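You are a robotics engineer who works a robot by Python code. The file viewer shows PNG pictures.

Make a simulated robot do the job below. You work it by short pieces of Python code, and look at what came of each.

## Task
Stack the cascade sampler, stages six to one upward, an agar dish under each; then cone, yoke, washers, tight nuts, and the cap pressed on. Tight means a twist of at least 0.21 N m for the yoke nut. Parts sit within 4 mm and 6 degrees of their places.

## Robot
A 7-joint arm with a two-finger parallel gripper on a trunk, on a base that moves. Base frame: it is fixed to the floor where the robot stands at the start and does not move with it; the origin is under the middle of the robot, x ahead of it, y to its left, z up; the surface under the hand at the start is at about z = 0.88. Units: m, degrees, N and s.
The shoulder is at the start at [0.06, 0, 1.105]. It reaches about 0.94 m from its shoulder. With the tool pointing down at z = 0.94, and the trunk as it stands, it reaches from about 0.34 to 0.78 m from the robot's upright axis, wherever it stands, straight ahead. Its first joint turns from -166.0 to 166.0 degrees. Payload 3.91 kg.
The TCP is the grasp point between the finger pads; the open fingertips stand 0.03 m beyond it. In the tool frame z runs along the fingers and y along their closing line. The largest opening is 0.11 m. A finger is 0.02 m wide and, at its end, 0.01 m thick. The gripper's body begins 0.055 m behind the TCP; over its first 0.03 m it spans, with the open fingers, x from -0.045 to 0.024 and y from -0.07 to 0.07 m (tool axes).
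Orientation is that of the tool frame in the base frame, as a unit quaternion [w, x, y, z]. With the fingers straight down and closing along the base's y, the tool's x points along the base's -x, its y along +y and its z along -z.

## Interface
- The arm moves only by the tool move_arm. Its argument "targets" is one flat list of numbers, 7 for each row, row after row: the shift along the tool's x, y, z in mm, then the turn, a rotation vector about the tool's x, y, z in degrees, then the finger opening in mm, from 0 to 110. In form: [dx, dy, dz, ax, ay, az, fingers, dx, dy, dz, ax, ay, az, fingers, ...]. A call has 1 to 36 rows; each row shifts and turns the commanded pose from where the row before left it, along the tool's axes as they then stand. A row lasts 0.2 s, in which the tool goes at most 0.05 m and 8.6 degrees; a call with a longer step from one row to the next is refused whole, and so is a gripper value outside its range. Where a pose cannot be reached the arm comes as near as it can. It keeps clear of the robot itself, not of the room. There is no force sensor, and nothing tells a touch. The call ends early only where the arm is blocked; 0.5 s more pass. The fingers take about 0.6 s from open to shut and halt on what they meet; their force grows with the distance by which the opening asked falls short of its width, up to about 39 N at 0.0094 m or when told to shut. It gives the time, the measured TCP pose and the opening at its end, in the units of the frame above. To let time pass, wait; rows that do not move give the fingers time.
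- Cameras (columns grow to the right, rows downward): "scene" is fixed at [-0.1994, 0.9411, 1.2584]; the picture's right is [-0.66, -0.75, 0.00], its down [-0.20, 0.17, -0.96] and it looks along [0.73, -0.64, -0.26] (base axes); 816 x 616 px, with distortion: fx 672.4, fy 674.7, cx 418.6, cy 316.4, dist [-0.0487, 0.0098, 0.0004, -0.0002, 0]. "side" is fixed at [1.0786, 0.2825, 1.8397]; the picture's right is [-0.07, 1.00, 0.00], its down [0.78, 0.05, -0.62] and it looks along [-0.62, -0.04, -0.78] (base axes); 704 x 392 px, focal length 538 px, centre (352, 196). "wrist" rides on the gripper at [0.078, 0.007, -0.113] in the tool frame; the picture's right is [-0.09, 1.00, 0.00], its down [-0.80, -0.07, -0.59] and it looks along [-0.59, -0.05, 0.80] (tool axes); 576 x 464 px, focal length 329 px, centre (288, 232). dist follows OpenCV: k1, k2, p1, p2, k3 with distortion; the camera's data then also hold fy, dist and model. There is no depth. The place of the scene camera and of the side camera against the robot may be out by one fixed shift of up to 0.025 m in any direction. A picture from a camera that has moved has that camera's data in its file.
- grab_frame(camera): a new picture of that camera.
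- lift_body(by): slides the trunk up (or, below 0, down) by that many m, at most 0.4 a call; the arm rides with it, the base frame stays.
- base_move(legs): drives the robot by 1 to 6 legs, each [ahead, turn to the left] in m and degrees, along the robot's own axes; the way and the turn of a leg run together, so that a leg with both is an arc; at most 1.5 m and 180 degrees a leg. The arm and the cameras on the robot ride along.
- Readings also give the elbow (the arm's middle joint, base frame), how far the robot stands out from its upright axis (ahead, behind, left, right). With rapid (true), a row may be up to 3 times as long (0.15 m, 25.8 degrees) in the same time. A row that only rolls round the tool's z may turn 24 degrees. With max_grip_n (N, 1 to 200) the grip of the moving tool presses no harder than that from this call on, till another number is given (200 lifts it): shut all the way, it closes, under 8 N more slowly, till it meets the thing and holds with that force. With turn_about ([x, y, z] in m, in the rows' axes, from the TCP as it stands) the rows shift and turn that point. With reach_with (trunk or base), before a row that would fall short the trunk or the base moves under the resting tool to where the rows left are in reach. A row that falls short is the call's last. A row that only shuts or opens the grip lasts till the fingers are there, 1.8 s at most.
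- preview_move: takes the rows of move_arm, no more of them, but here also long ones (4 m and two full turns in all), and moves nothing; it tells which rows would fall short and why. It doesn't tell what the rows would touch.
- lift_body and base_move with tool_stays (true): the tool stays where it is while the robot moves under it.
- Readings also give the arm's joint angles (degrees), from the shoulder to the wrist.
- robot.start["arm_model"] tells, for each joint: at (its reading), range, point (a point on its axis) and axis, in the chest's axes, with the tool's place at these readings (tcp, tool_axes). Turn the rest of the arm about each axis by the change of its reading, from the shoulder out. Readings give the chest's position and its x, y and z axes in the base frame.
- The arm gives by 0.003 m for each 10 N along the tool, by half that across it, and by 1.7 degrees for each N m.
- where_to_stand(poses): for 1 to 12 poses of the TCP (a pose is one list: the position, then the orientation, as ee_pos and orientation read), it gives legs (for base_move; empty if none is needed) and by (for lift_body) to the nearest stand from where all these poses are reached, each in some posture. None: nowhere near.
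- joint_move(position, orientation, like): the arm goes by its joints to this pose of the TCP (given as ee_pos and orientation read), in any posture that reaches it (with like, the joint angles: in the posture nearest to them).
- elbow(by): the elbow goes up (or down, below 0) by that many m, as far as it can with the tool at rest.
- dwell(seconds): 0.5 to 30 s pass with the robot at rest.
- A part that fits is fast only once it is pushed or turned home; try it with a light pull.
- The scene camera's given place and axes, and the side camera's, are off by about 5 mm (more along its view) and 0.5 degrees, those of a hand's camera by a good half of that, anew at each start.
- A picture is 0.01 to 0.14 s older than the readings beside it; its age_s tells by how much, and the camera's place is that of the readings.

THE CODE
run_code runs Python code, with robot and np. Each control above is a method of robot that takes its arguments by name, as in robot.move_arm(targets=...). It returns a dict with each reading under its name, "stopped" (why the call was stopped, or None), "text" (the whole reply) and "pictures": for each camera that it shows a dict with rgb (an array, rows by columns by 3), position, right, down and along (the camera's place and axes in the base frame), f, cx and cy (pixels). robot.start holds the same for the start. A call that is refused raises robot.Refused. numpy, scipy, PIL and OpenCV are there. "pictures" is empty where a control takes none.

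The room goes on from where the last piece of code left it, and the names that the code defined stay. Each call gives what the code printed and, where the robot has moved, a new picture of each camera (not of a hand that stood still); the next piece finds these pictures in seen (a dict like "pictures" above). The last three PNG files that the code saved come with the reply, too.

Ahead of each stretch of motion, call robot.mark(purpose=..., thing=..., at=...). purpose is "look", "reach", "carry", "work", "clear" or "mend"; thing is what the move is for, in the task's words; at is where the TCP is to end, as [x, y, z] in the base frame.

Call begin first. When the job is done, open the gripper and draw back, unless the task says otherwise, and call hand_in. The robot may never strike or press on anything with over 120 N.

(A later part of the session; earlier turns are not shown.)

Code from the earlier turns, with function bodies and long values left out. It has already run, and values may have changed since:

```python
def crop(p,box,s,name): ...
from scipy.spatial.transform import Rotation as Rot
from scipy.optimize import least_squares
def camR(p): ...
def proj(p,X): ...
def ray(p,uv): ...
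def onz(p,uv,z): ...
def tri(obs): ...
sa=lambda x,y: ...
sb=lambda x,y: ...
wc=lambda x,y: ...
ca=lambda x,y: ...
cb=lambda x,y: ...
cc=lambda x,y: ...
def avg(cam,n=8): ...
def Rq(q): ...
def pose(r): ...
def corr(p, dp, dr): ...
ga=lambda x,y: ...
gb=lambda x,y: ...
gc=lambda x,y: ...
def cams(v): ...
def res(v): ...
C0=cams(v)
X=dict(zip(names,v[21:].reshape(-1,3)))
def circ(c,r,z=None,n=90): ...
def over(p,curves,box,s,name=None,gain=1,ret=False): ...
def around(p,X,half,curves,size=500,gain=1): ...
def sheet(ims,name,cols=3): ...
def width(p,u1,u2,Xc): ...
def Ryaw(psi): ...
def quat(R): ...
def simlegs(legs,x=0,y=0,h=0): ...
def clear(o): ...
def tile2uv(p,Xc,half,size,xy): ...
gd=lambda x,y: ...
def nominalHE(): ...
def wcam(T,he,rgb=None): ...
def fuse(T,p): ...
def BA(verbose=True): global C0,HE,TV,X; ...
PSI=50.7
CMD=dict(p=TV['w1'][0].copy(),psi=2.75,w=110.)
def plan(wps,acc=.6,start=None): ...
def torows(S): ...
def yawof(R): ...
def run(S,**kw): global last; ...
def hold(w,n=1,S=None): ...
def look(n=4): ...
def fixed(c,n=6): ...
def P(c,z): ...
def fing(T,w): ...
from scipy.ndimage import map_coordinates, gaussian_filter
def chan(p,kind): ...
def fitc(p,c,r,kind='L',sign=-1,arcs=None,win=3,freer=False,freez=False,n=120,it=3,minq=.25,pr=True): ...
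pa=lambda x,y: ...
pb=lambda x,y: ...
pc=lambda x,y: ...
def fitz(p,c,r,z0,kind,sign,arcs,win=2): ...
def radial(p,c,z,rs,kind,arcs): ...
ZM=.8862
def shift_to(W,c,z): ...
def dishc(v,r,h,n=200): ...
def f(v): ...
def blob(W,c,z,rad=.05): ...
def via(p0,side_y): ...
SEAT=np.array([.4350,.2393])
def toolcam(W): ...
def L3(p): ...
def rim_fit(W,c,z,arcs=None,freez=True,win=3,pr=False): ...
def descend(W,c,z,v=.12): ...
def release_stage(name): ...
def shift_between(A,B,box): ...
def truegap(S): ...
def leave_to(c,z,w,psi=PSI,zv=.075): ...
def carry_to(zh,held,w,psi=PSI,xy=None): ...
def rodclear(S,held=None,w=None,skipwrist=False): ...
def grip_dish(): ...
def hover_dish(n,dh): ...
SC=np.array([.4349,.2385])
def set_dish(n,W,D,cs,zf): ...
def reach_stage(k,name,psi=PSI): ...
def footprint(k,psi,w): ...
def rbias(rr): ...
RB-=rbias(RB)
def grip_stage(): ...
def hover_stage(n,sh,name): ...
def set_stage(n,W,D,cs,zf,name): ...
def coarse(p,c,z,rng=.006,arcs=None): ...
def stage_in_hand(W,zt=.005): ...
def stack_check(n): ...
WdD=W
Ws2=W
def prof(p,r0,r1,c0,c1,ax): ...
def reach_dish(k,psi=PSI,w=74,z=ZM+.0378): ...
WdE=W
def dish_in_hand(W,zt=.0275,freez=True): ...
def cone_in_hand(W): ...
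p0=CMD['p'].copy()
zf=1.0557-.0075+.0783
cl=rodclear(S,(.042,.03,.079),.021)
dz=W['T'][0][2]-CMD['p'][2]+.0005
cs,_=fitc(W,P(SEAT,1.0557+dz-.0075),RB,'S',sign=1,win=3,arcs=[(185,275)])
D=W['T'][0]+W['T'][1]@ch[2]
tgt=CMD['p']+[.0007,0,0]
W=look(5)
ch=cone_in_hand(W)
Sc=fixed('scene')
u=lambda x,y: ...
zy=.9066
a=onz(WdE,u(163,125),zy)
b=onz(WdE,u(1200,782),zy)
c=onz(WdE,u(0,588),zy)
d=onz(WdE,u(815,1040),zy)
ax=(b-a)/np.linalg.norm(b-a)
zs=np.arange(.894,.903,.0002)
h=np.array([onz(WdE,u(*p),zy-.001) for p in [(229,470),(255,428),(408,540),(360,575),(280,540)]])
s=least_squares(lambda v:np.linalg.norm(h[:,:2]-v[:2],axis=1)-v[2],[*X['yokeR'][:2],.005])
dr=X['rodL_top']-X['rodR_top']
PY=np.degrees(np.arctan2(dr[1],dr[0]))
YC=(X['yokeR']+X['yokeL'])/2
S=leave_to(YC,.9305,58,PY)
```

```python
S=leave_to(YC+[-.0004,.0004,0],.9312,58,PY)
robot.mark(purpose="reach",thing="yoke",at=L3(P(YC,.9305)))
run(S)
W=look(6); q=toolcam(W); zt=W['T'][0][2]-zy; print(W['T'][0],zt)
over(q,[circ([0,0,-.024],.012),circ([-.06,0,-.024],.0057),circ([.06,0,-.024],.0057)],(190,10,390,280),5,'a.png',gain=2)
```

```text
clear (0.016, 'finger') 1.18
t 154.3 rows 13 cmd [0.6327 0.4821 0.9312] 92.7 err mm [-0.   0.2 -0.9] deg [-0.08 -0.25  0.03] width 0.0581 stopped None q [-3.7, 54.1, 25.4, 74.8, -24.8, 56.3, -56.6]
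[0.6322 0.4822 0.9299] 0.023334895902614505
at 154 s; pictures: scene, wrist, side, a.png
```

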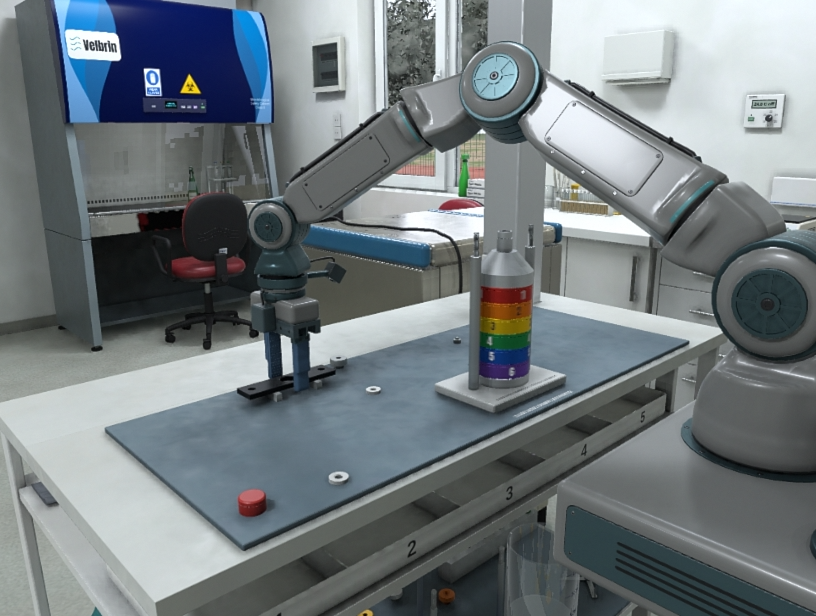

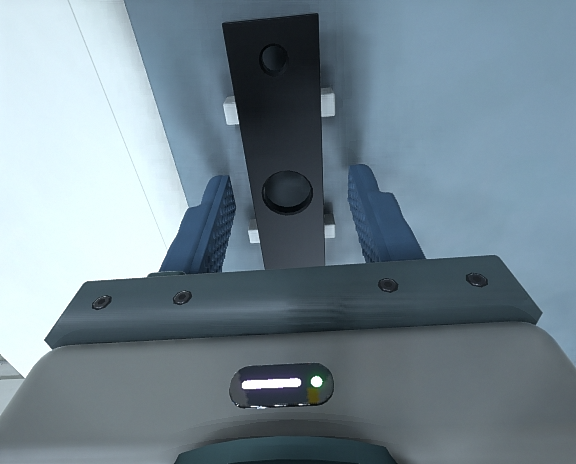

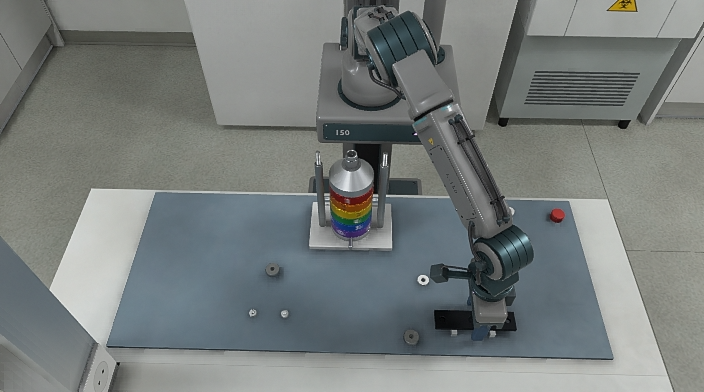

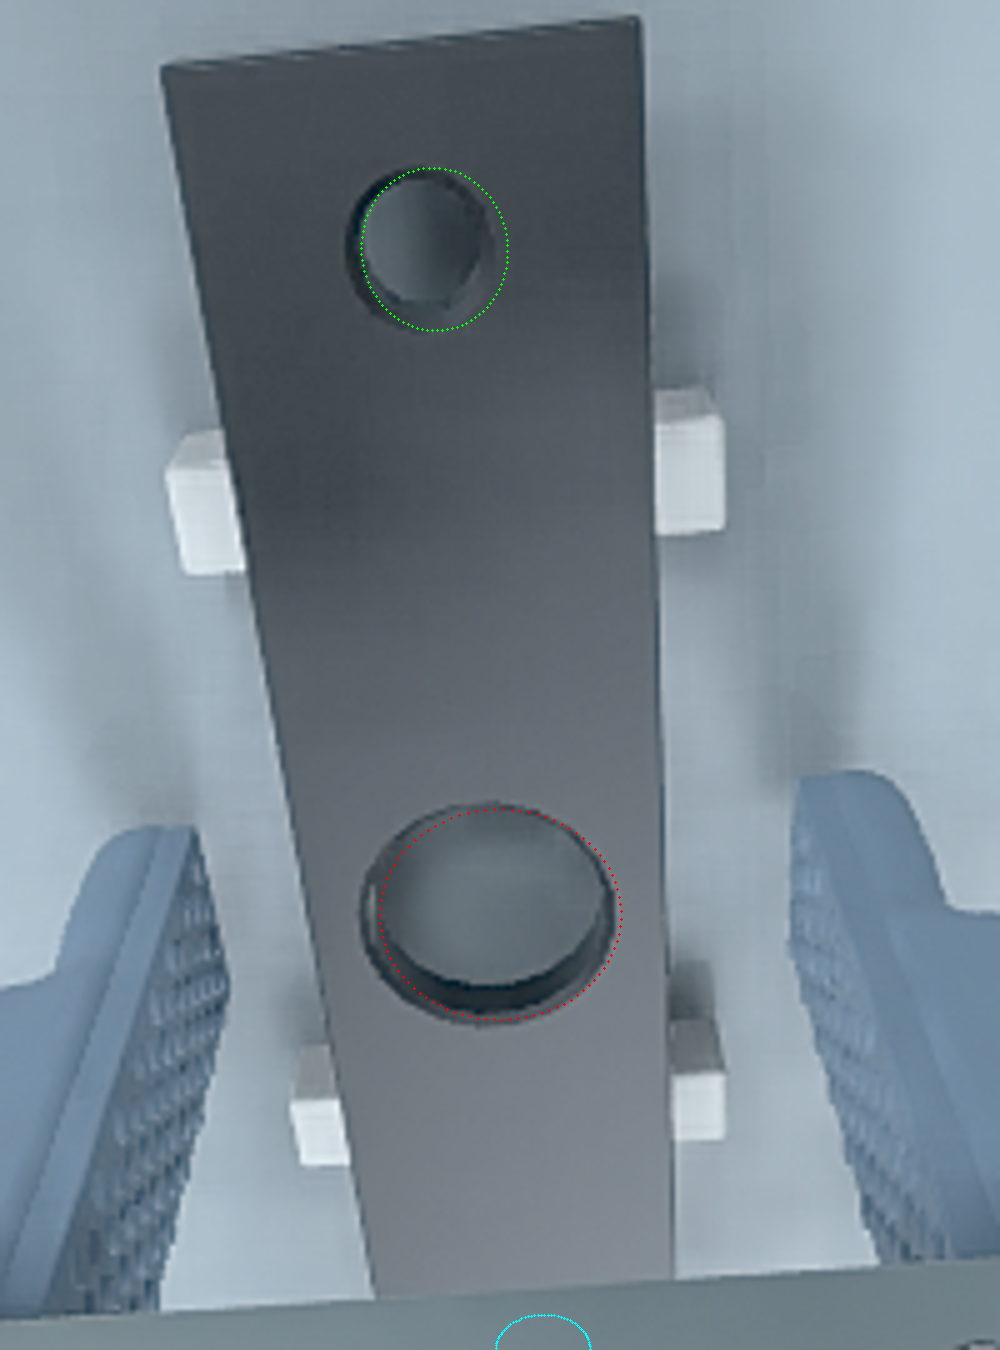

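```python
run(hold(0),max_grip_n=36); print(last['width']); assert .033<last['width']<.038
def yoke_in_hand(W,zt=.0237):
    q=toolcam(W); I=gaussian_filter(chan(q,'L'),.6); out={}
    def edge(p0,dirv,nrm,ts,sign):
        pts=[]
        for t in ts:
            ss=np.arange(-.003,.003,.00005); Xp=np.array(p0)+t*np.array(dirv)+ss[:,None]*np.array(nrm)
            f=lambda d:map_coordinates(I,(proj(q,Xp+d*np.array(nrm))-.5).T[::-1],order=3)
            g=(f(.0002)-f(-.0002))*sign; pts.append(ss[g.argmax()])
        return np.array(pts)
    ts=np.arange(-.072,-.015,.002)
    a=edge([0,.018,-zt],[1,0,0],[0,1,0],ts,1)+.018; b=-edge([0,-.018,-zt],[1,0,0],[0,-1,0],ts,1)-.018
    from scipy.stats import theilslopes
    m=theilslopes((a+b)/2,-ts); out['yaw']=np.degrees(m[0]); out['y0']=np.median((a+b)/2+m[0]*ts); out['w']=np.median(a-b)
    return out
W=look(6); print(yoke_in_hand(W)); q=toolcam(W)
cc_,rc=fitc(q,[0,0,-.0237],.0127,'L',sign=1,win=2.5,freer=True); cr_,rr=fitc(q,[-.06,0,-.0237],.0057,'L',sign=1,win=2.5,freer=True)
Wy0=W
p0=CMD['p'].copy(); AX=(X['rodL_top']+X['rodR_top'])[:2]/2; s=SC+(AX-SEAT)-(Ryaw(PY)@(Ryaw(0).T@cc_))[:2]; print(s)
S=plan([dict(p=P(p0,1.03),r=.05),dict(p=[.53,.37,1.19],r=.07),dict(p=P(s,1.19),r=.02),dict(p=P(s,1.168),v=.1)])
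cl=rodclear(S,(.079,.023,.031),.036); print(cl); assert cl[0]>.008
robot.mark(purpose="carry",thing="yoke",at=L3(P(SEAT,1.1245)))
run(S); W=look(8); print(yoke_in_hand(W)); q=toolcam(W); print(W['T'][0],yawof(W['T'][1]))
T=W['T']; cur=[circ(X['rodR_top'],.003),circ(X['rodL_top'],.003),circ(SEAT,.008,1.1215),circ(X['rodR_sh'],.007)]
over(W,cur,(190,10,390,280),5,'a.png',gain=1.5)
Sc=fixed('scene'); Sd=fixed('side')
sheet([around(Sc,P(SEAT,1.125),.085,[],size=800),around(Sd,P(SEAT,1.125),.085,[],size=800)],'b.png',2)
```

```text
t 155.3 rows 1 cmd [0.6327 0.4821 0.9312] 92.7 err mm [-0.3 -0.2 -1.1] deg [-0.07 -0.41  0.03] width 0.0353 stopped None q [-3.6, 54.0, 25.3, 75.0, -24.8, 56.2, -56.5]
0.0353
{'yaw': np.float64(0.13021768071154982), 'y0': np.float64(9.090909090909196e-06), 'w': np.float64(0.035600000000000014)}
fit [ 0.0002  0.     -0.0237] r 0.01278 n 120 / 120 med px 0.10
fit [-0.0598  0.0001 -0.0237] r 0.00577 n 90 / 120 med px 0.10
[0.4351 0.2381]
(0.009, 'held', array([ 0.435,  0.238,  1.168, 92.65 ,  0.   ]))
t 158.3 rows 13 cmd [0.4351 0.2381 1.168 ] 92.7 err mm [-0.4  0.1 -0.7] deg [-0.    0.16  0.1 ] width 0.0353 stopped None q [30.9, 2.8, 25.9, 111.9, -1.4, 65.7, -94.6]
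{'yaw': np.float64(0.1048717392873386), 'y0': np.float64(4.687499999999931e-05), 'w': np.float64(0.035600000000000014)}
[0.4338 0.2383 1.1672] 92.75313987556545
at 158 s; pictures: scene, wrist, side, a.png, b.png
```

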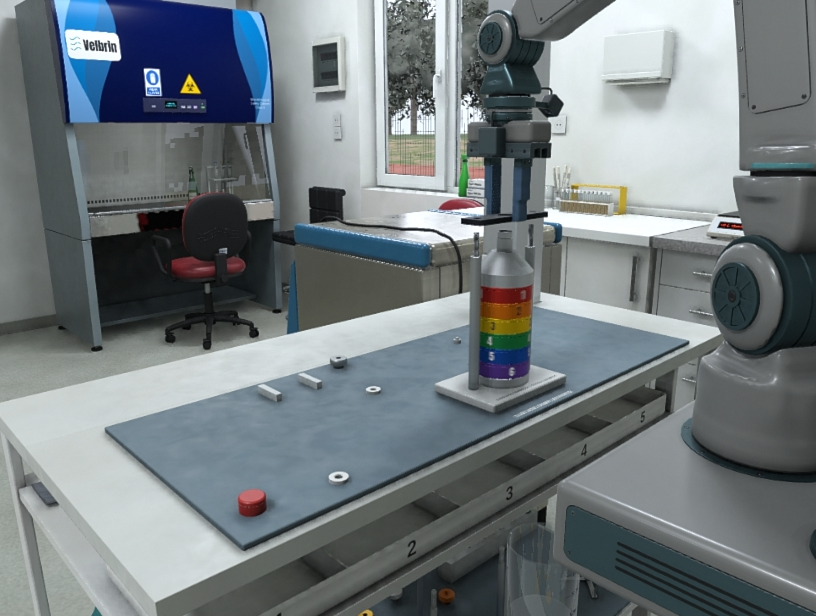

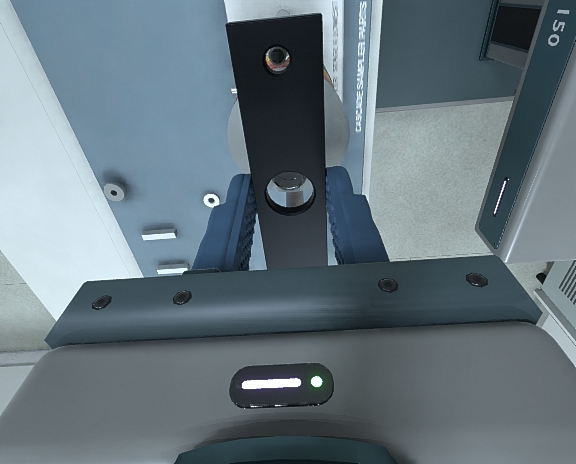

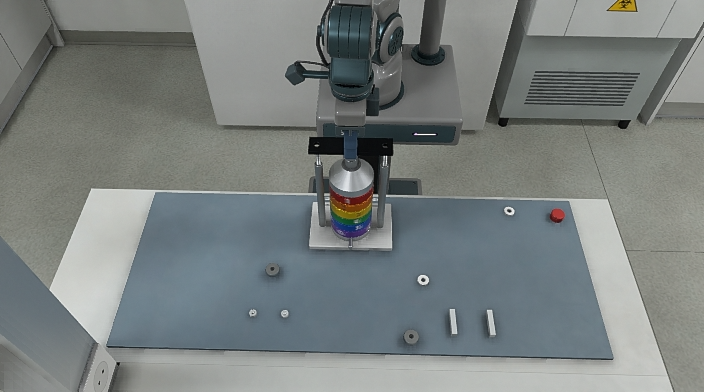

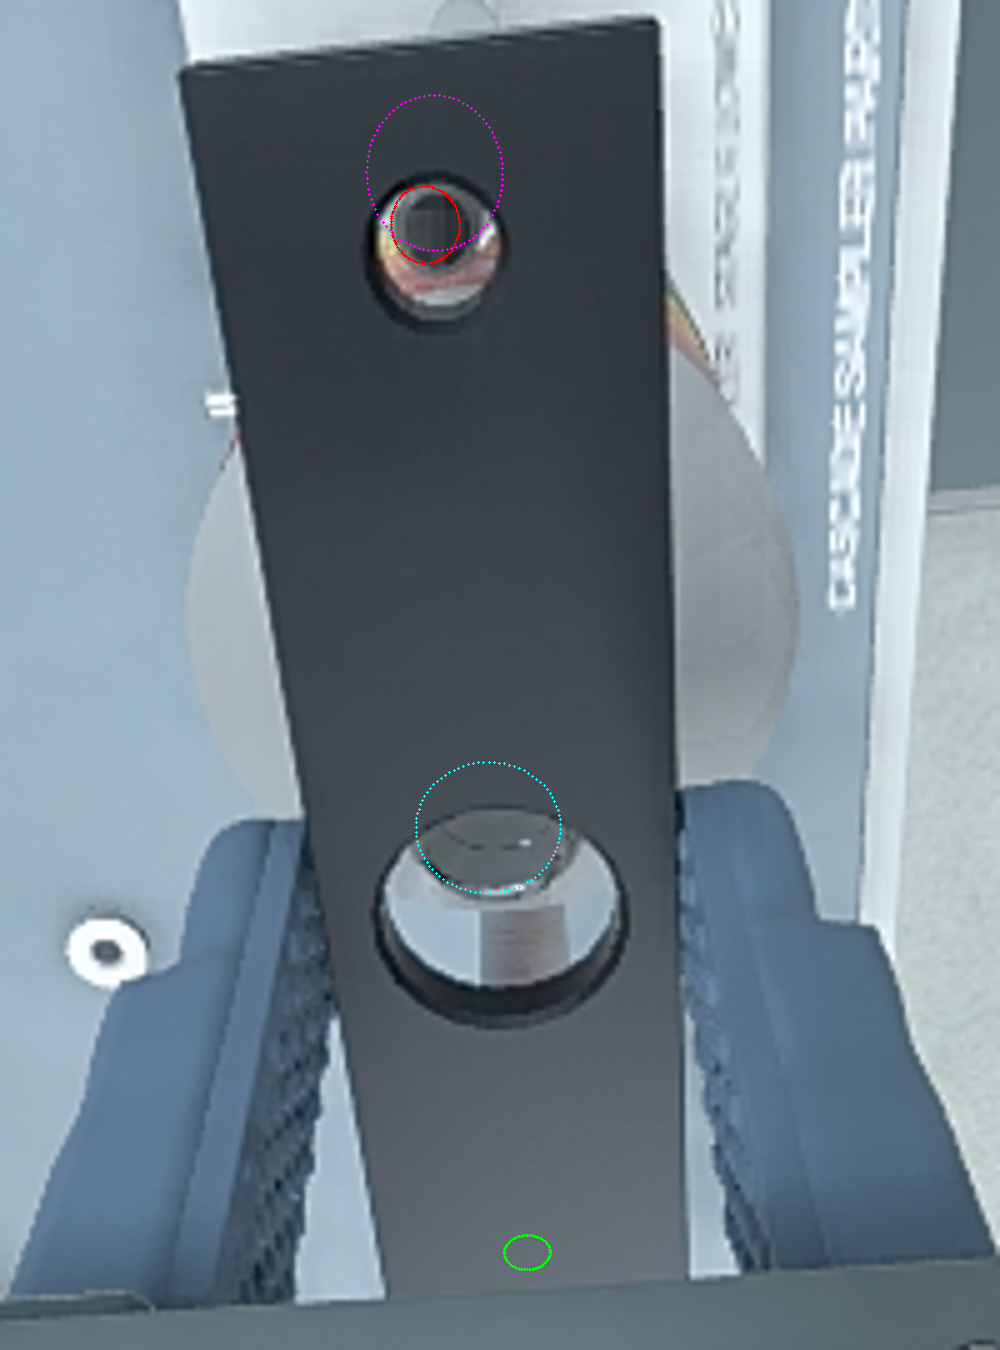

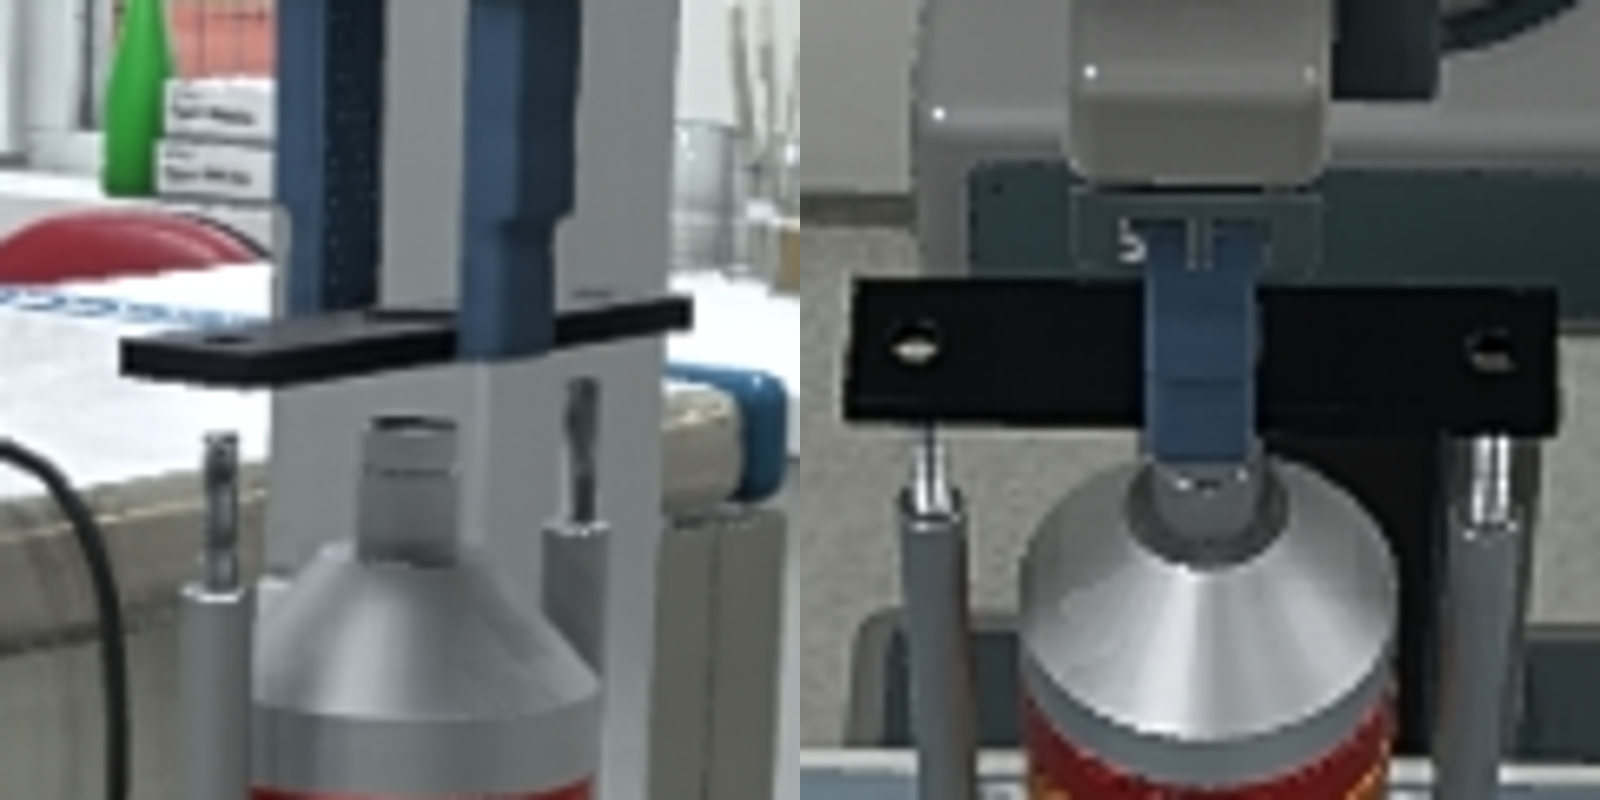

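```python
Wy1=W; zT=1.1675
# toolcam frame: x = -tool x, y = tool y, z = -tool z
st_,r_=fitc(q,onz(q,(190+437/5,10+228/5),1.1245-zT),.003,'L',sign=1,win=1.5,freer=True,arcs=[(270,90)])
st2,r_=fitc(q,onz(q,(190+437/5,10+228/5),1.1245-zT),.0025,'L',sign=1,win=1.5,freer=True)
cb_,_=fitc(q,[0,0,1.0645-zT],.042,'L',sign=0,win=3,arcs=[(50,125),(235,305)])
nk,_=fitc(q,[0,0,1.1215-zT],.008,'L',sign=1,win=2,arcs=[(290,70)])
cc_,rc=fitc(q,[0,0,-.0237],.0127,'L',sign=1,win=2.5); cr_,rr=fitc(q,[-.06,0,-.0237],.0057,'L',sign=1,win=2.5)
for xx in (480,567):
    d=ray(q,(190+xx/5,10+945/5)); t=(.06-q['position'][0])/d[0]; print('rodL edge',q['position']+t*d)
sheet([over(q,[circ(st_,.003,n=30),circ(P(cr_,st_[2]),.003,n=30)],(255,38,300,83),18,gain=1.6,ret=True),over(q,[circ(nk,.008,n=40),circ(P(cc_,nk[2]),.008,n=40)],(260,160,320,220),13.5,gain=1.3,ret=True)],'a.png',2)
```

```text
fit [-0.0583 -0.0005 -0.043 ] r 0.00263 n 33 / 61 med px 0.13
fit [-0.0586 -0.0005 -0.043 ] r 0.00292 n 77 / 120 med px 0.10
fit [ 0.0009 -0.0009 -0.103 ] r 0.04200 n 29 / 48 med px 0.25
fit [ 0.0006 -0.0008 -0.046 ] r 0.00800 n 20 / 47 med px 0.10
fit [ 0.0003  0.0001 -0.0237] r 0.01270 n 97 / 120 med px 0.21
fit [-0.0598  0.0001 -0.0237] r 0.00570 n 103 / 120 med px 0.20
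rodL edge [ 0.06   -0.0084 -0.1204]
rodL edge [ 0.06    0.0062 -0.1183]
at 158 s; pictures: a.png
```

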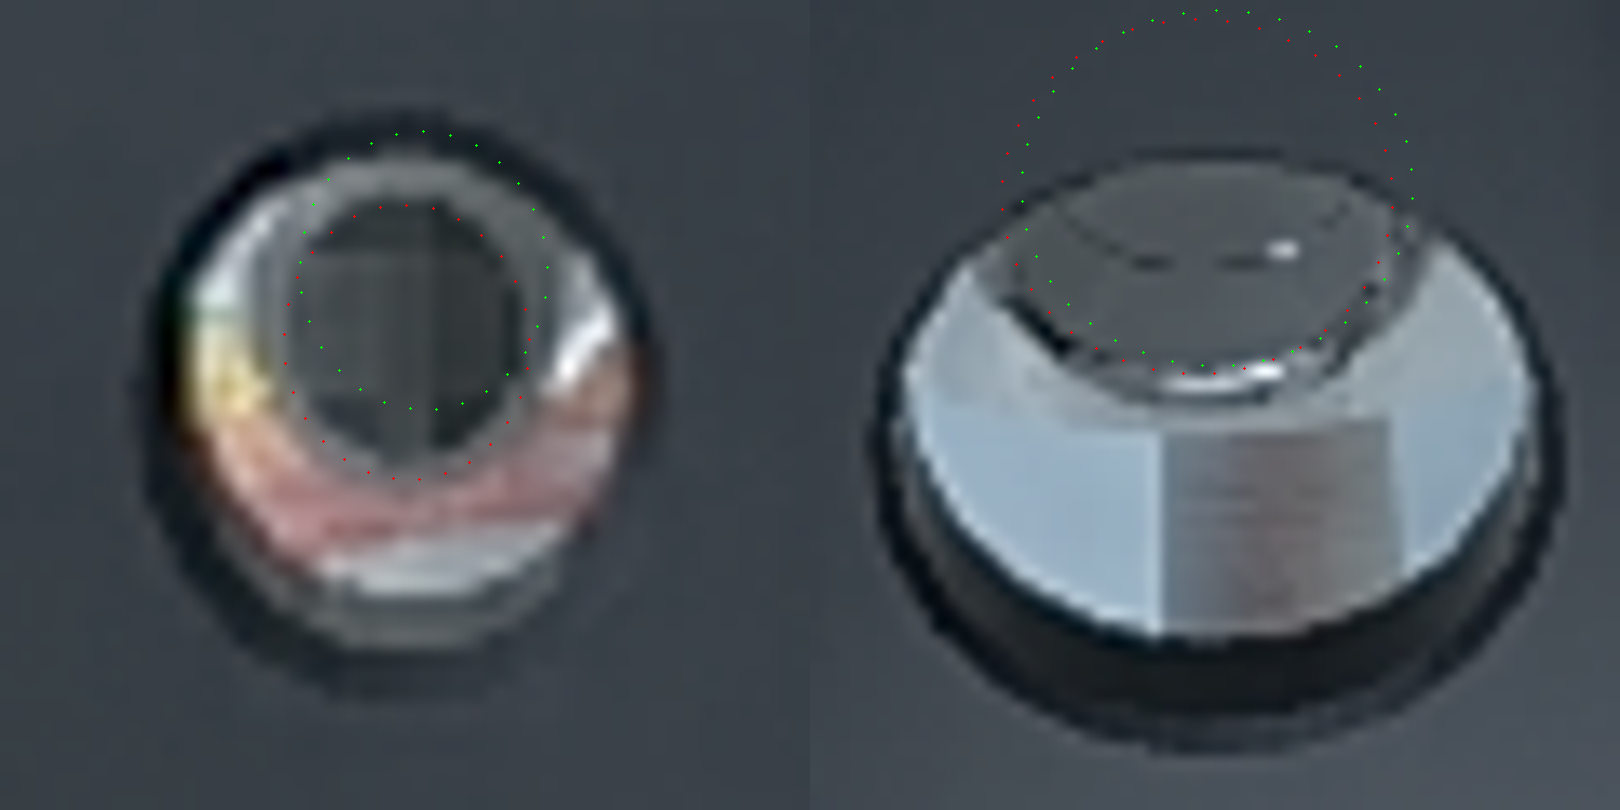

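```python
def Rz(a): return Rot.from_euler('z',a,degrees=True).as_matrix()
tgt=CMD['p']+Rz(PY)@[.0009,-.0008,0]; tgt[2]=1.1575
run(plan([dict(p=tgt,psi=PY-.2,v=.04)]))
W=look(6); q=toolcam(W); zT=CMD['p'][2]-.0005
st2,r_=fitc(q,[-.0598,0,1.1245-zT],.0029,'L',sign=1,win=2.5)
cb_,_=fitc(q,[0,0,1.0645-zT],.042,'L',sign=0,win=3,arcs=[(50,125),(235,305)])
nk,_=fitc(q,[0,0,1.1215-zT],.008,'L',sign=1,win=2,arcs=[(290,70)])
sheet([over(q,[circ(st2,.003,n=30),circ(P(cr_,st2[2]),.003,n=30)],(255,38,300,83),18,gain=1.6,ret=True),over(q,[circ(nk,.008,n=40),circ(P(cc_,nk[2]),.008,n=40)],(260,160,320,220),13.5,gain=1.3,ret=True)],'a.png',2)
```

```text
t 159.1 rows 2 cmd [0.4359 0.2391 1.1575] 92.5 err mm [ 0.1  0.9 -0.3] deg [ 0.08  0.24 -0.02] width 0.0353 stopped None q [30.6, 3.5, 26.0, 113.1, -1.7, 64.1, -93.5]
fit [-0.0599 -0.0004 -0.0325] r 0.00290 n 66 / 120 med px 0.29
fit [-0.0009 -0.0002 -0.0925] r 0.04200 n 29 / 48 med px 0.22
fit [ 0.001  -0.0002 -0.0355] r 0.00800 n 34 / 47 med px 0.33
at 159 s; pictures: scene, wrist, side, a.png
```

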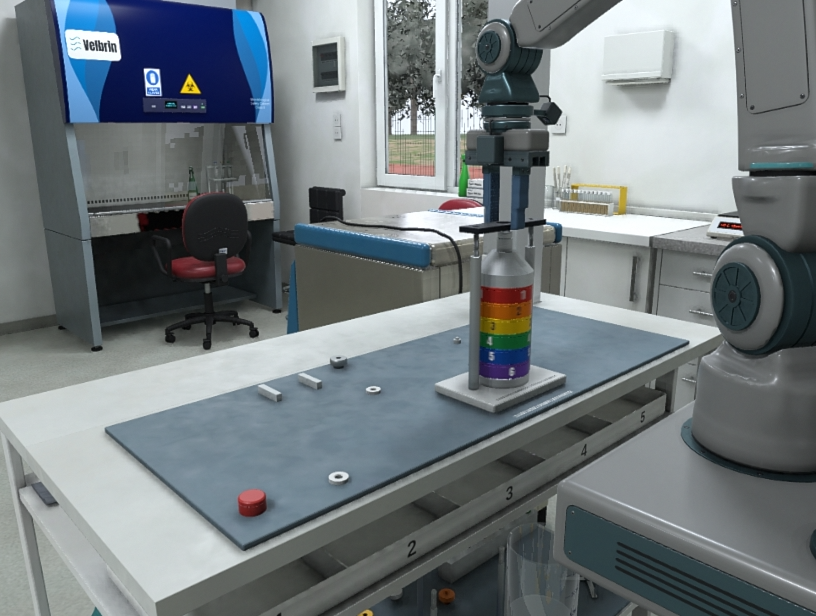

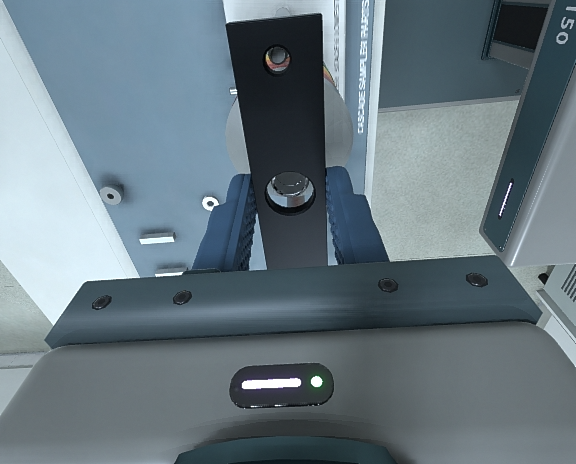

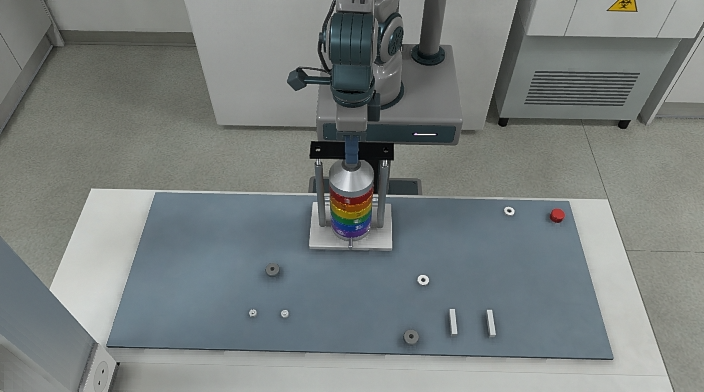

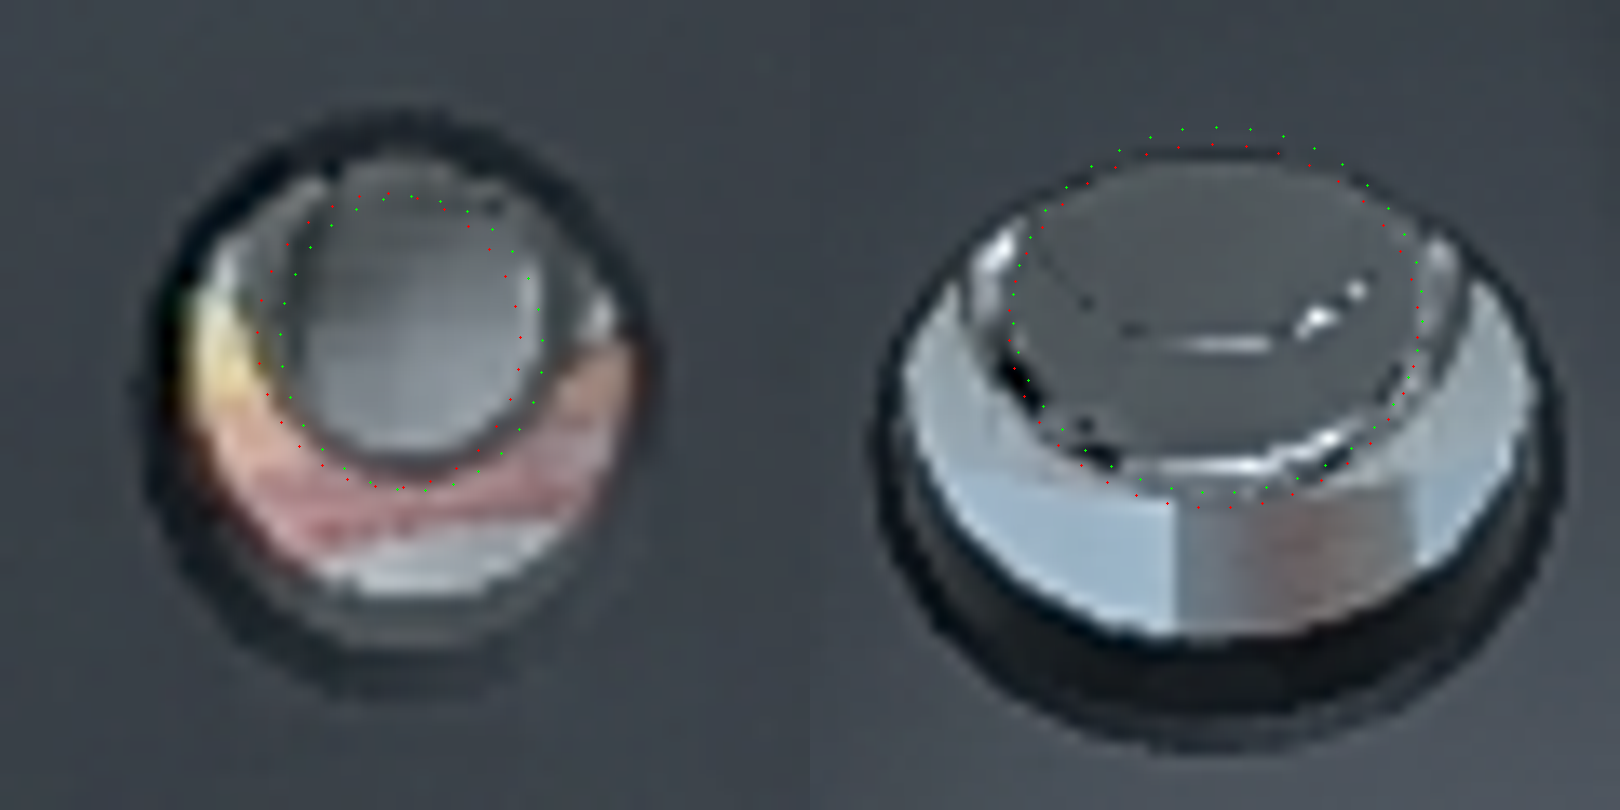

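```python
tgt=CMD['p']+Rz(PY)@[-.0005,0,0]
run(plan([dict(p=P(tgt,1.154),v=.02,r=.001),dict(p=P(tgt,1.146),v=.025)]))
assert pose(last)[0][2]-CMD['p'][2]<.0025
run(plan([dict(p=P(tgt,1.130),v=.05,r=.002),dict(p=P(tgt,1.1245),v=.025)]))
W=look(6); q=toolcam(W); print(yoke_in_hand(W),W['T'][0]); Wy2=W
Sc=fixed('scene'); Sd=fixed('side')
sheet([around(Sc,P(SEAT,1.10),.085,[],size=800),over(q,[],(190,10,390,280),3,gain=1.5,ret=True)],'a.png',2)
```

```text
t 159.9 rows 3 cmd [0.4359 0.2386 1.146 ] 92.5 err mm [-0.1  0.5  0.5] deg [ 0.08  0.24 -0.02] width 0.0353 stopped None q [30.3, 4.1, 25.9, 114.2, -2.1, 62.3, -93.1]
t 160.8 rows 3 cmd [0.4359 0.2386 1.1245] 92.5 err mm [0.1 1.2 1. ] deg [ 0.08  0.24 -0.02] width 0.0353 stopped None q [29.9, 5.5, 25.8, 116.4, -2.8, 58.8, -92.4]
{'yaw': np.float64(0.0954929658551382), 'y0': np.float64(6.49999999999987e-05), 'w': np.float64(0.035600000000000014)} [0.4348 0.2404 1.1255]
at 161 s; pictures: scene, wrist, side, a.png
```

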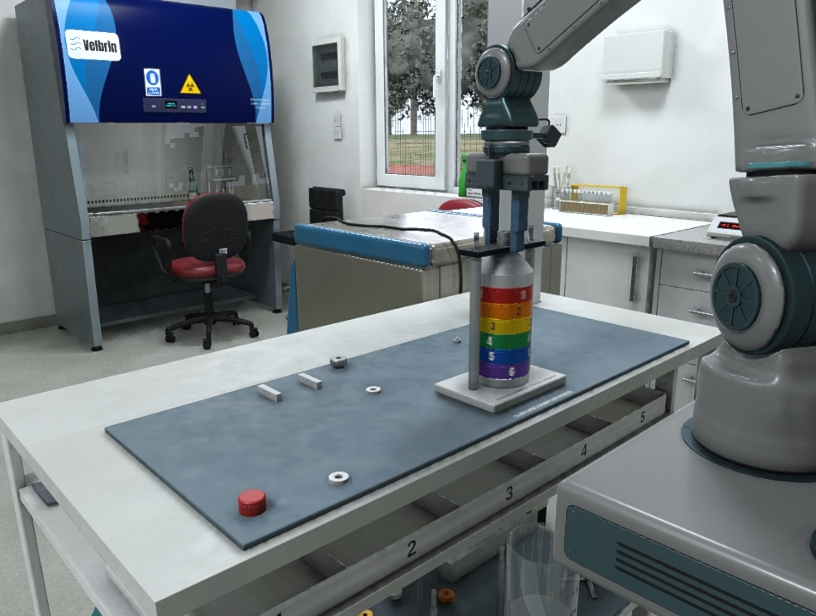

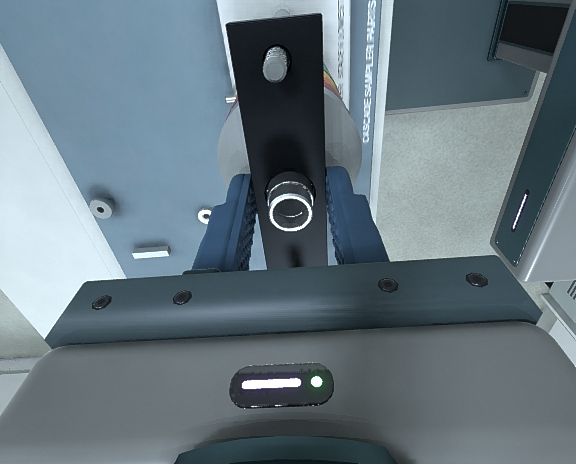

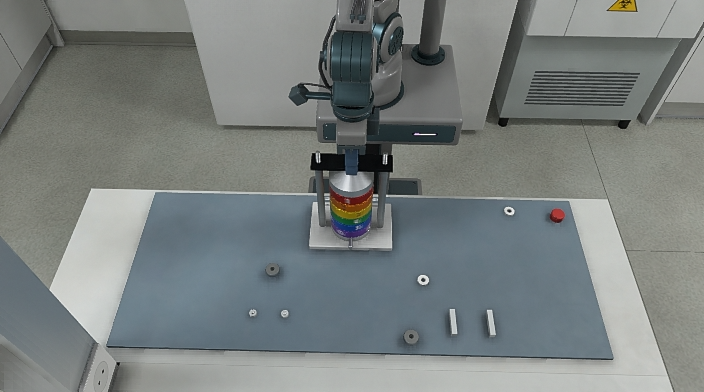

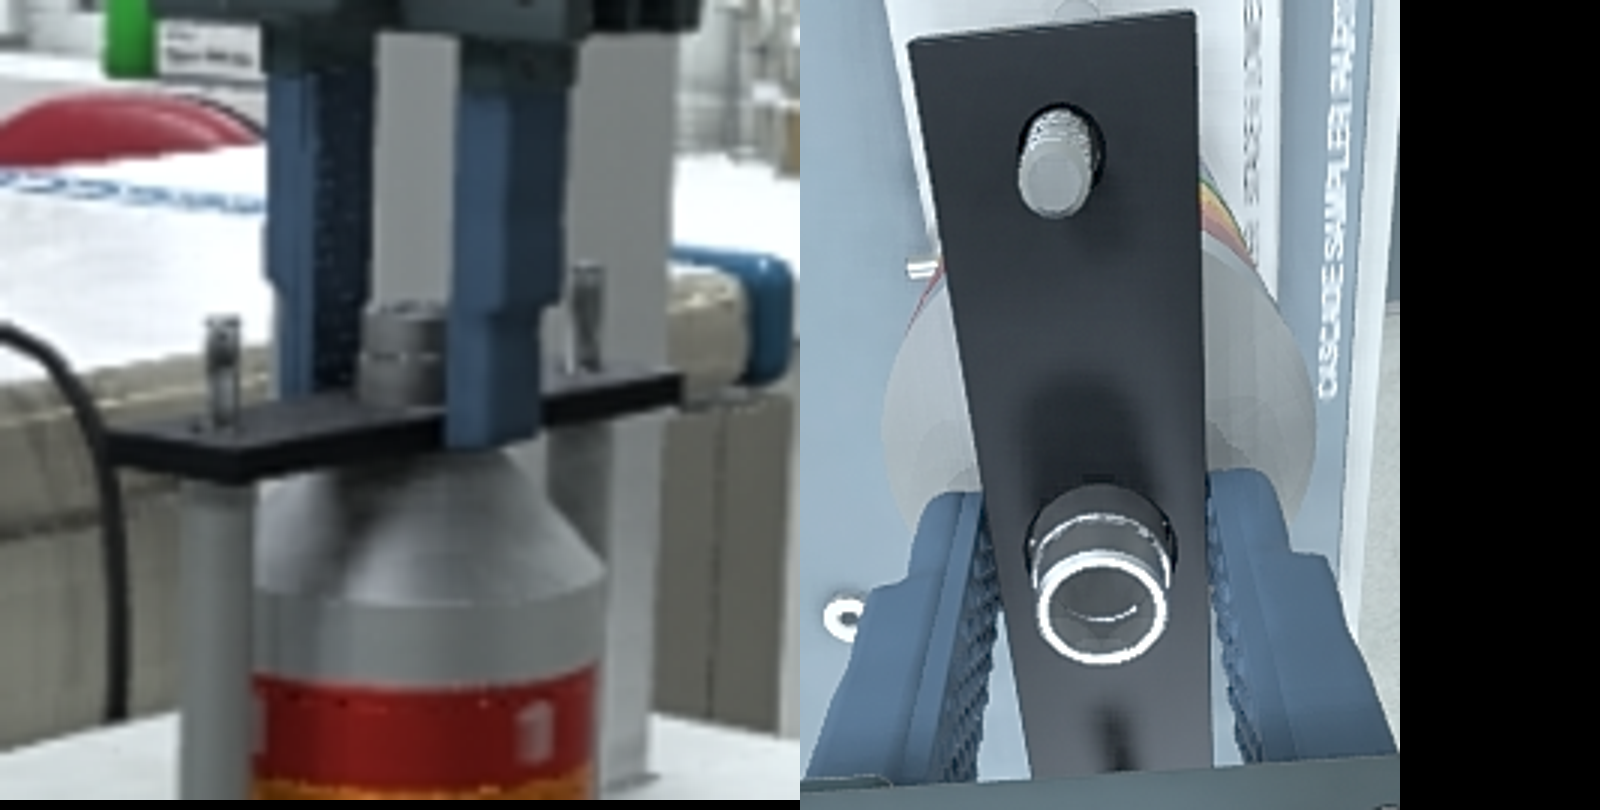

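```python
robot.mark(purpose="clear",thing="yoke",at=L3(CMD['p']))
run(hold(48)); W=look(8); Wy3=W; q=toolcam(W); print(yoke_in_hand(W),W['T'][0])
fitc(q,[0,0,-.0237],.0127,'L',sign=1,win=2.5,freer=True)
nk,_=fitc(q,[0,0,-.003],.008,'L',sign=1,win=3,freez=False,freer=True); st_,_=fitc(q,[-.06,0,0],.0037,'L',sign=-1,win=3,arcs=[(280,80)],freer=True)
cw,rw=fitc(Ws2,X['wash2'],.0111,'L',win=4,freer=True); ch_,rh=fitc(Ws2,cw,.005,'L',sign=1,win=3,freer=True)
cn,rn=fitc(WdD,X['nutR'],.013,'L',sign=0,win=4,freer=True); cnh,rnh=fitc(WdD,X['nutR'],.004,'L',sign=1,win=4,freer=True)
sheet([around(Ws2,cw,.02,[circ(cw,rw),circ(ch_,rh),circ(cw,rw,ZM)],size=750,gain=1.2),around(WdD,X['nutR'],.025,[circ(cn,rn),circ(cnh,rnh),circ(cn,.0138,ZM+.006)],size=750,gain=1.2),
around(C0['scene'],P(X['nutR'],.895),.022,[circ(X['nutR'],.0138,ZM+.006),circ(X['nutR'],.008,ZM),circ(X['nutR'],.0138,.902)],size=750),around(C0['scene'],P(X['nutL'],.895),.022,[],size=750)],'a.png',2)
```

```text
t 161.3 rows 1 cmd [0.4359 0.2386 1.1245] 92.5 err mm [ 0.1  0.9 -0.2] deg [ 0.08  0.24 -0.02] width 0.0483 stopped None q [29.9, 5.5, 25.8, 116.6, -2.9, 58.6, -92.3]
{'yaw': np.float64(0.08952465548919362), 'y0': np.float64(0.00011562499999999648), 'w': np.float64(0.03595000000000001)} [0.4353 0.2401 1.1237]
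fit [ 0.0008  0.     -0.0237] r 0.01293 n 71 / 120 med px 0.20
fit [-0.0009  0.0001 -0.003 ] r 0.00809 n 120 / 120 med px 0.11
fit [-0.0609 -0.0001  0.    ] r 0.00401 n 44 / 53 med px 0.06
fit [0.3649 0.5767 0.8917] r 0.01088 n 120 / 120 med px 0.10
fit [0.3648 0.5769 0.8917] r 0.00530 n 104 / 120 med px 0.19
fit [0.5516 0.0907 0.9027] r 0.01302 n 92 / 120 med px 0.19
fit [0.5515 0.091  0.9027] r 0.00429 n 120 / 120 med px 0.09
at 161 s; pictures: scene, wrist, side, a.png
```

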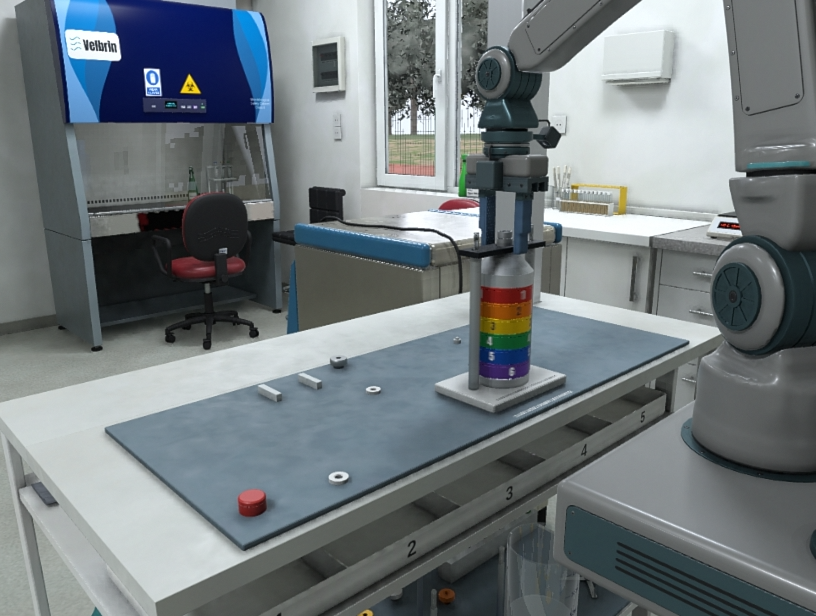

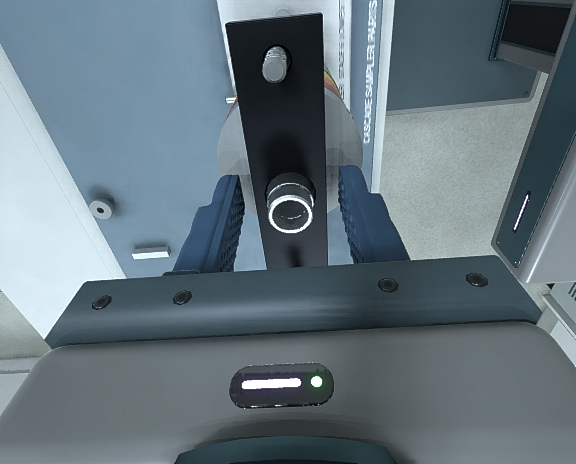

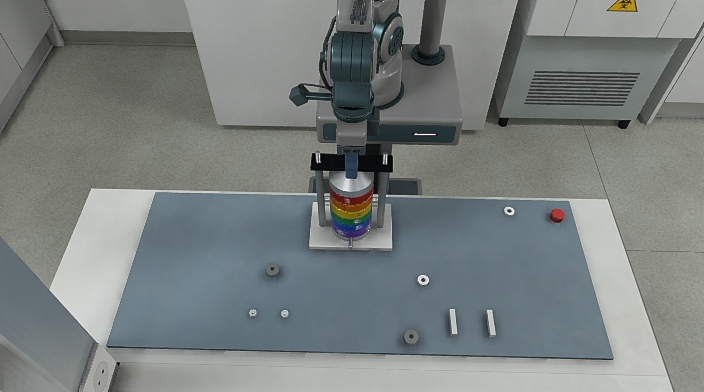

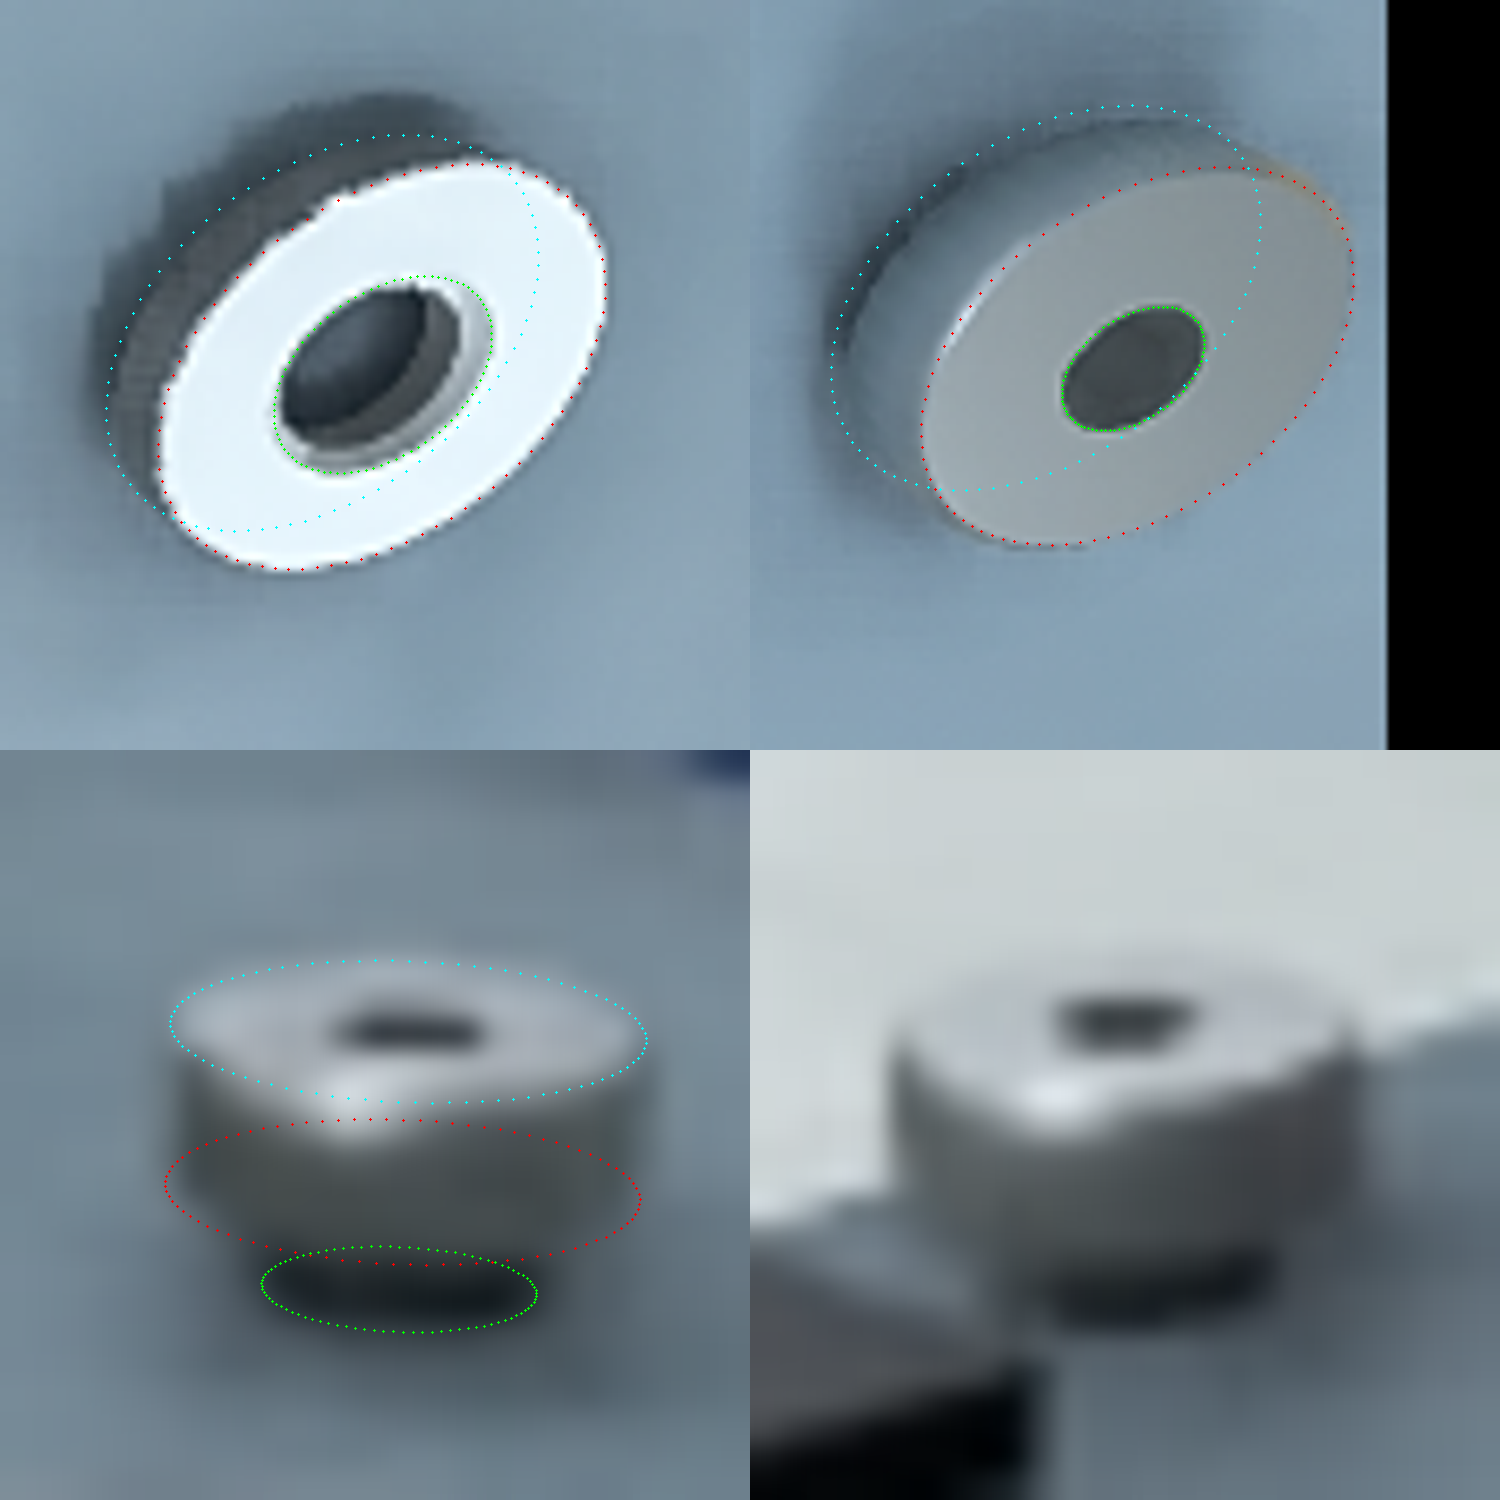

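```python
PY=92.5; ZW=.8915
def small_in_hand(W,zt,r_out,r_in,pr=False):
    q=toolcam(W)
    a,ra=fitc(q,[0,0,-zt],r_in,'L',sign=1,win=6,pr=pr); a,ra=fitc(q,a,r_in,'L',sign=1,win=2,freer=True,pr=pr)
    b,rb=fitc(q,a,r_out,'L',sign=-1,win=2.5,freer=True,pr=pr)
    return a,ra,b,rb
def reach(k,z,w,psi,name):
    S=leave_to(X[k],z,w,psi); pv=robot.preview_move(targets=torows(S))['text']; assert 'every row' in pv,pv
    robot.mark(purpose="reach",thing=name,at=L3(P(X[k],z))); run(S); return look(5)
W=reach('wash1',.9184,42,PY,'washer'); q=toolcam(W); zt=CMD['p'][2]-.0007-ZW
a,ra,b,rb=small_in_hand(W,zt,.011,.0053,True); Sc=fixed('scene')
sheet([over(q,[circ(a,ra,n=30),circ(b,rb,n=50)],(230,130,350,250),6.5,ret=True),around(Sc,P(X['wash1'],.9),.045,fing(W['T'],.042),size=780)],'a.png',2)
Sc0=Sc; around(Sc,P(SEAT,1.10),.085,[circ(X['rodL_sh'],.007),circ(X['rodR_sh'],.007)],size=900).save('b.png')
```

```text
clear (0.0206, 'finger') 1.18
t 164.1 rows 12 cmd [0.5477 0.3891 0.9184] 92.5 err mm [-0.2  0.2  0.1] deg [-0.17  0.32 -0.23] width 0.0424 stopped None q [6.0, 42.1, 24.3, 102.0, -24.7, 41.6, -57.9]
fit [-0.0013  0.0004 -0.0262] r 0.00530 n 78 / 120 med px 0.30
fit [-0.0014 -0.0006 -0.0262] r 0.00441 n 92 / 120 med px 0.12
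fit [-0.001  -0.0007 -0.0262] r 0.01089 n 120 / 120 med px 0.10
at 164 s; pictures: scene, wrist, side, a.png, b.png
```

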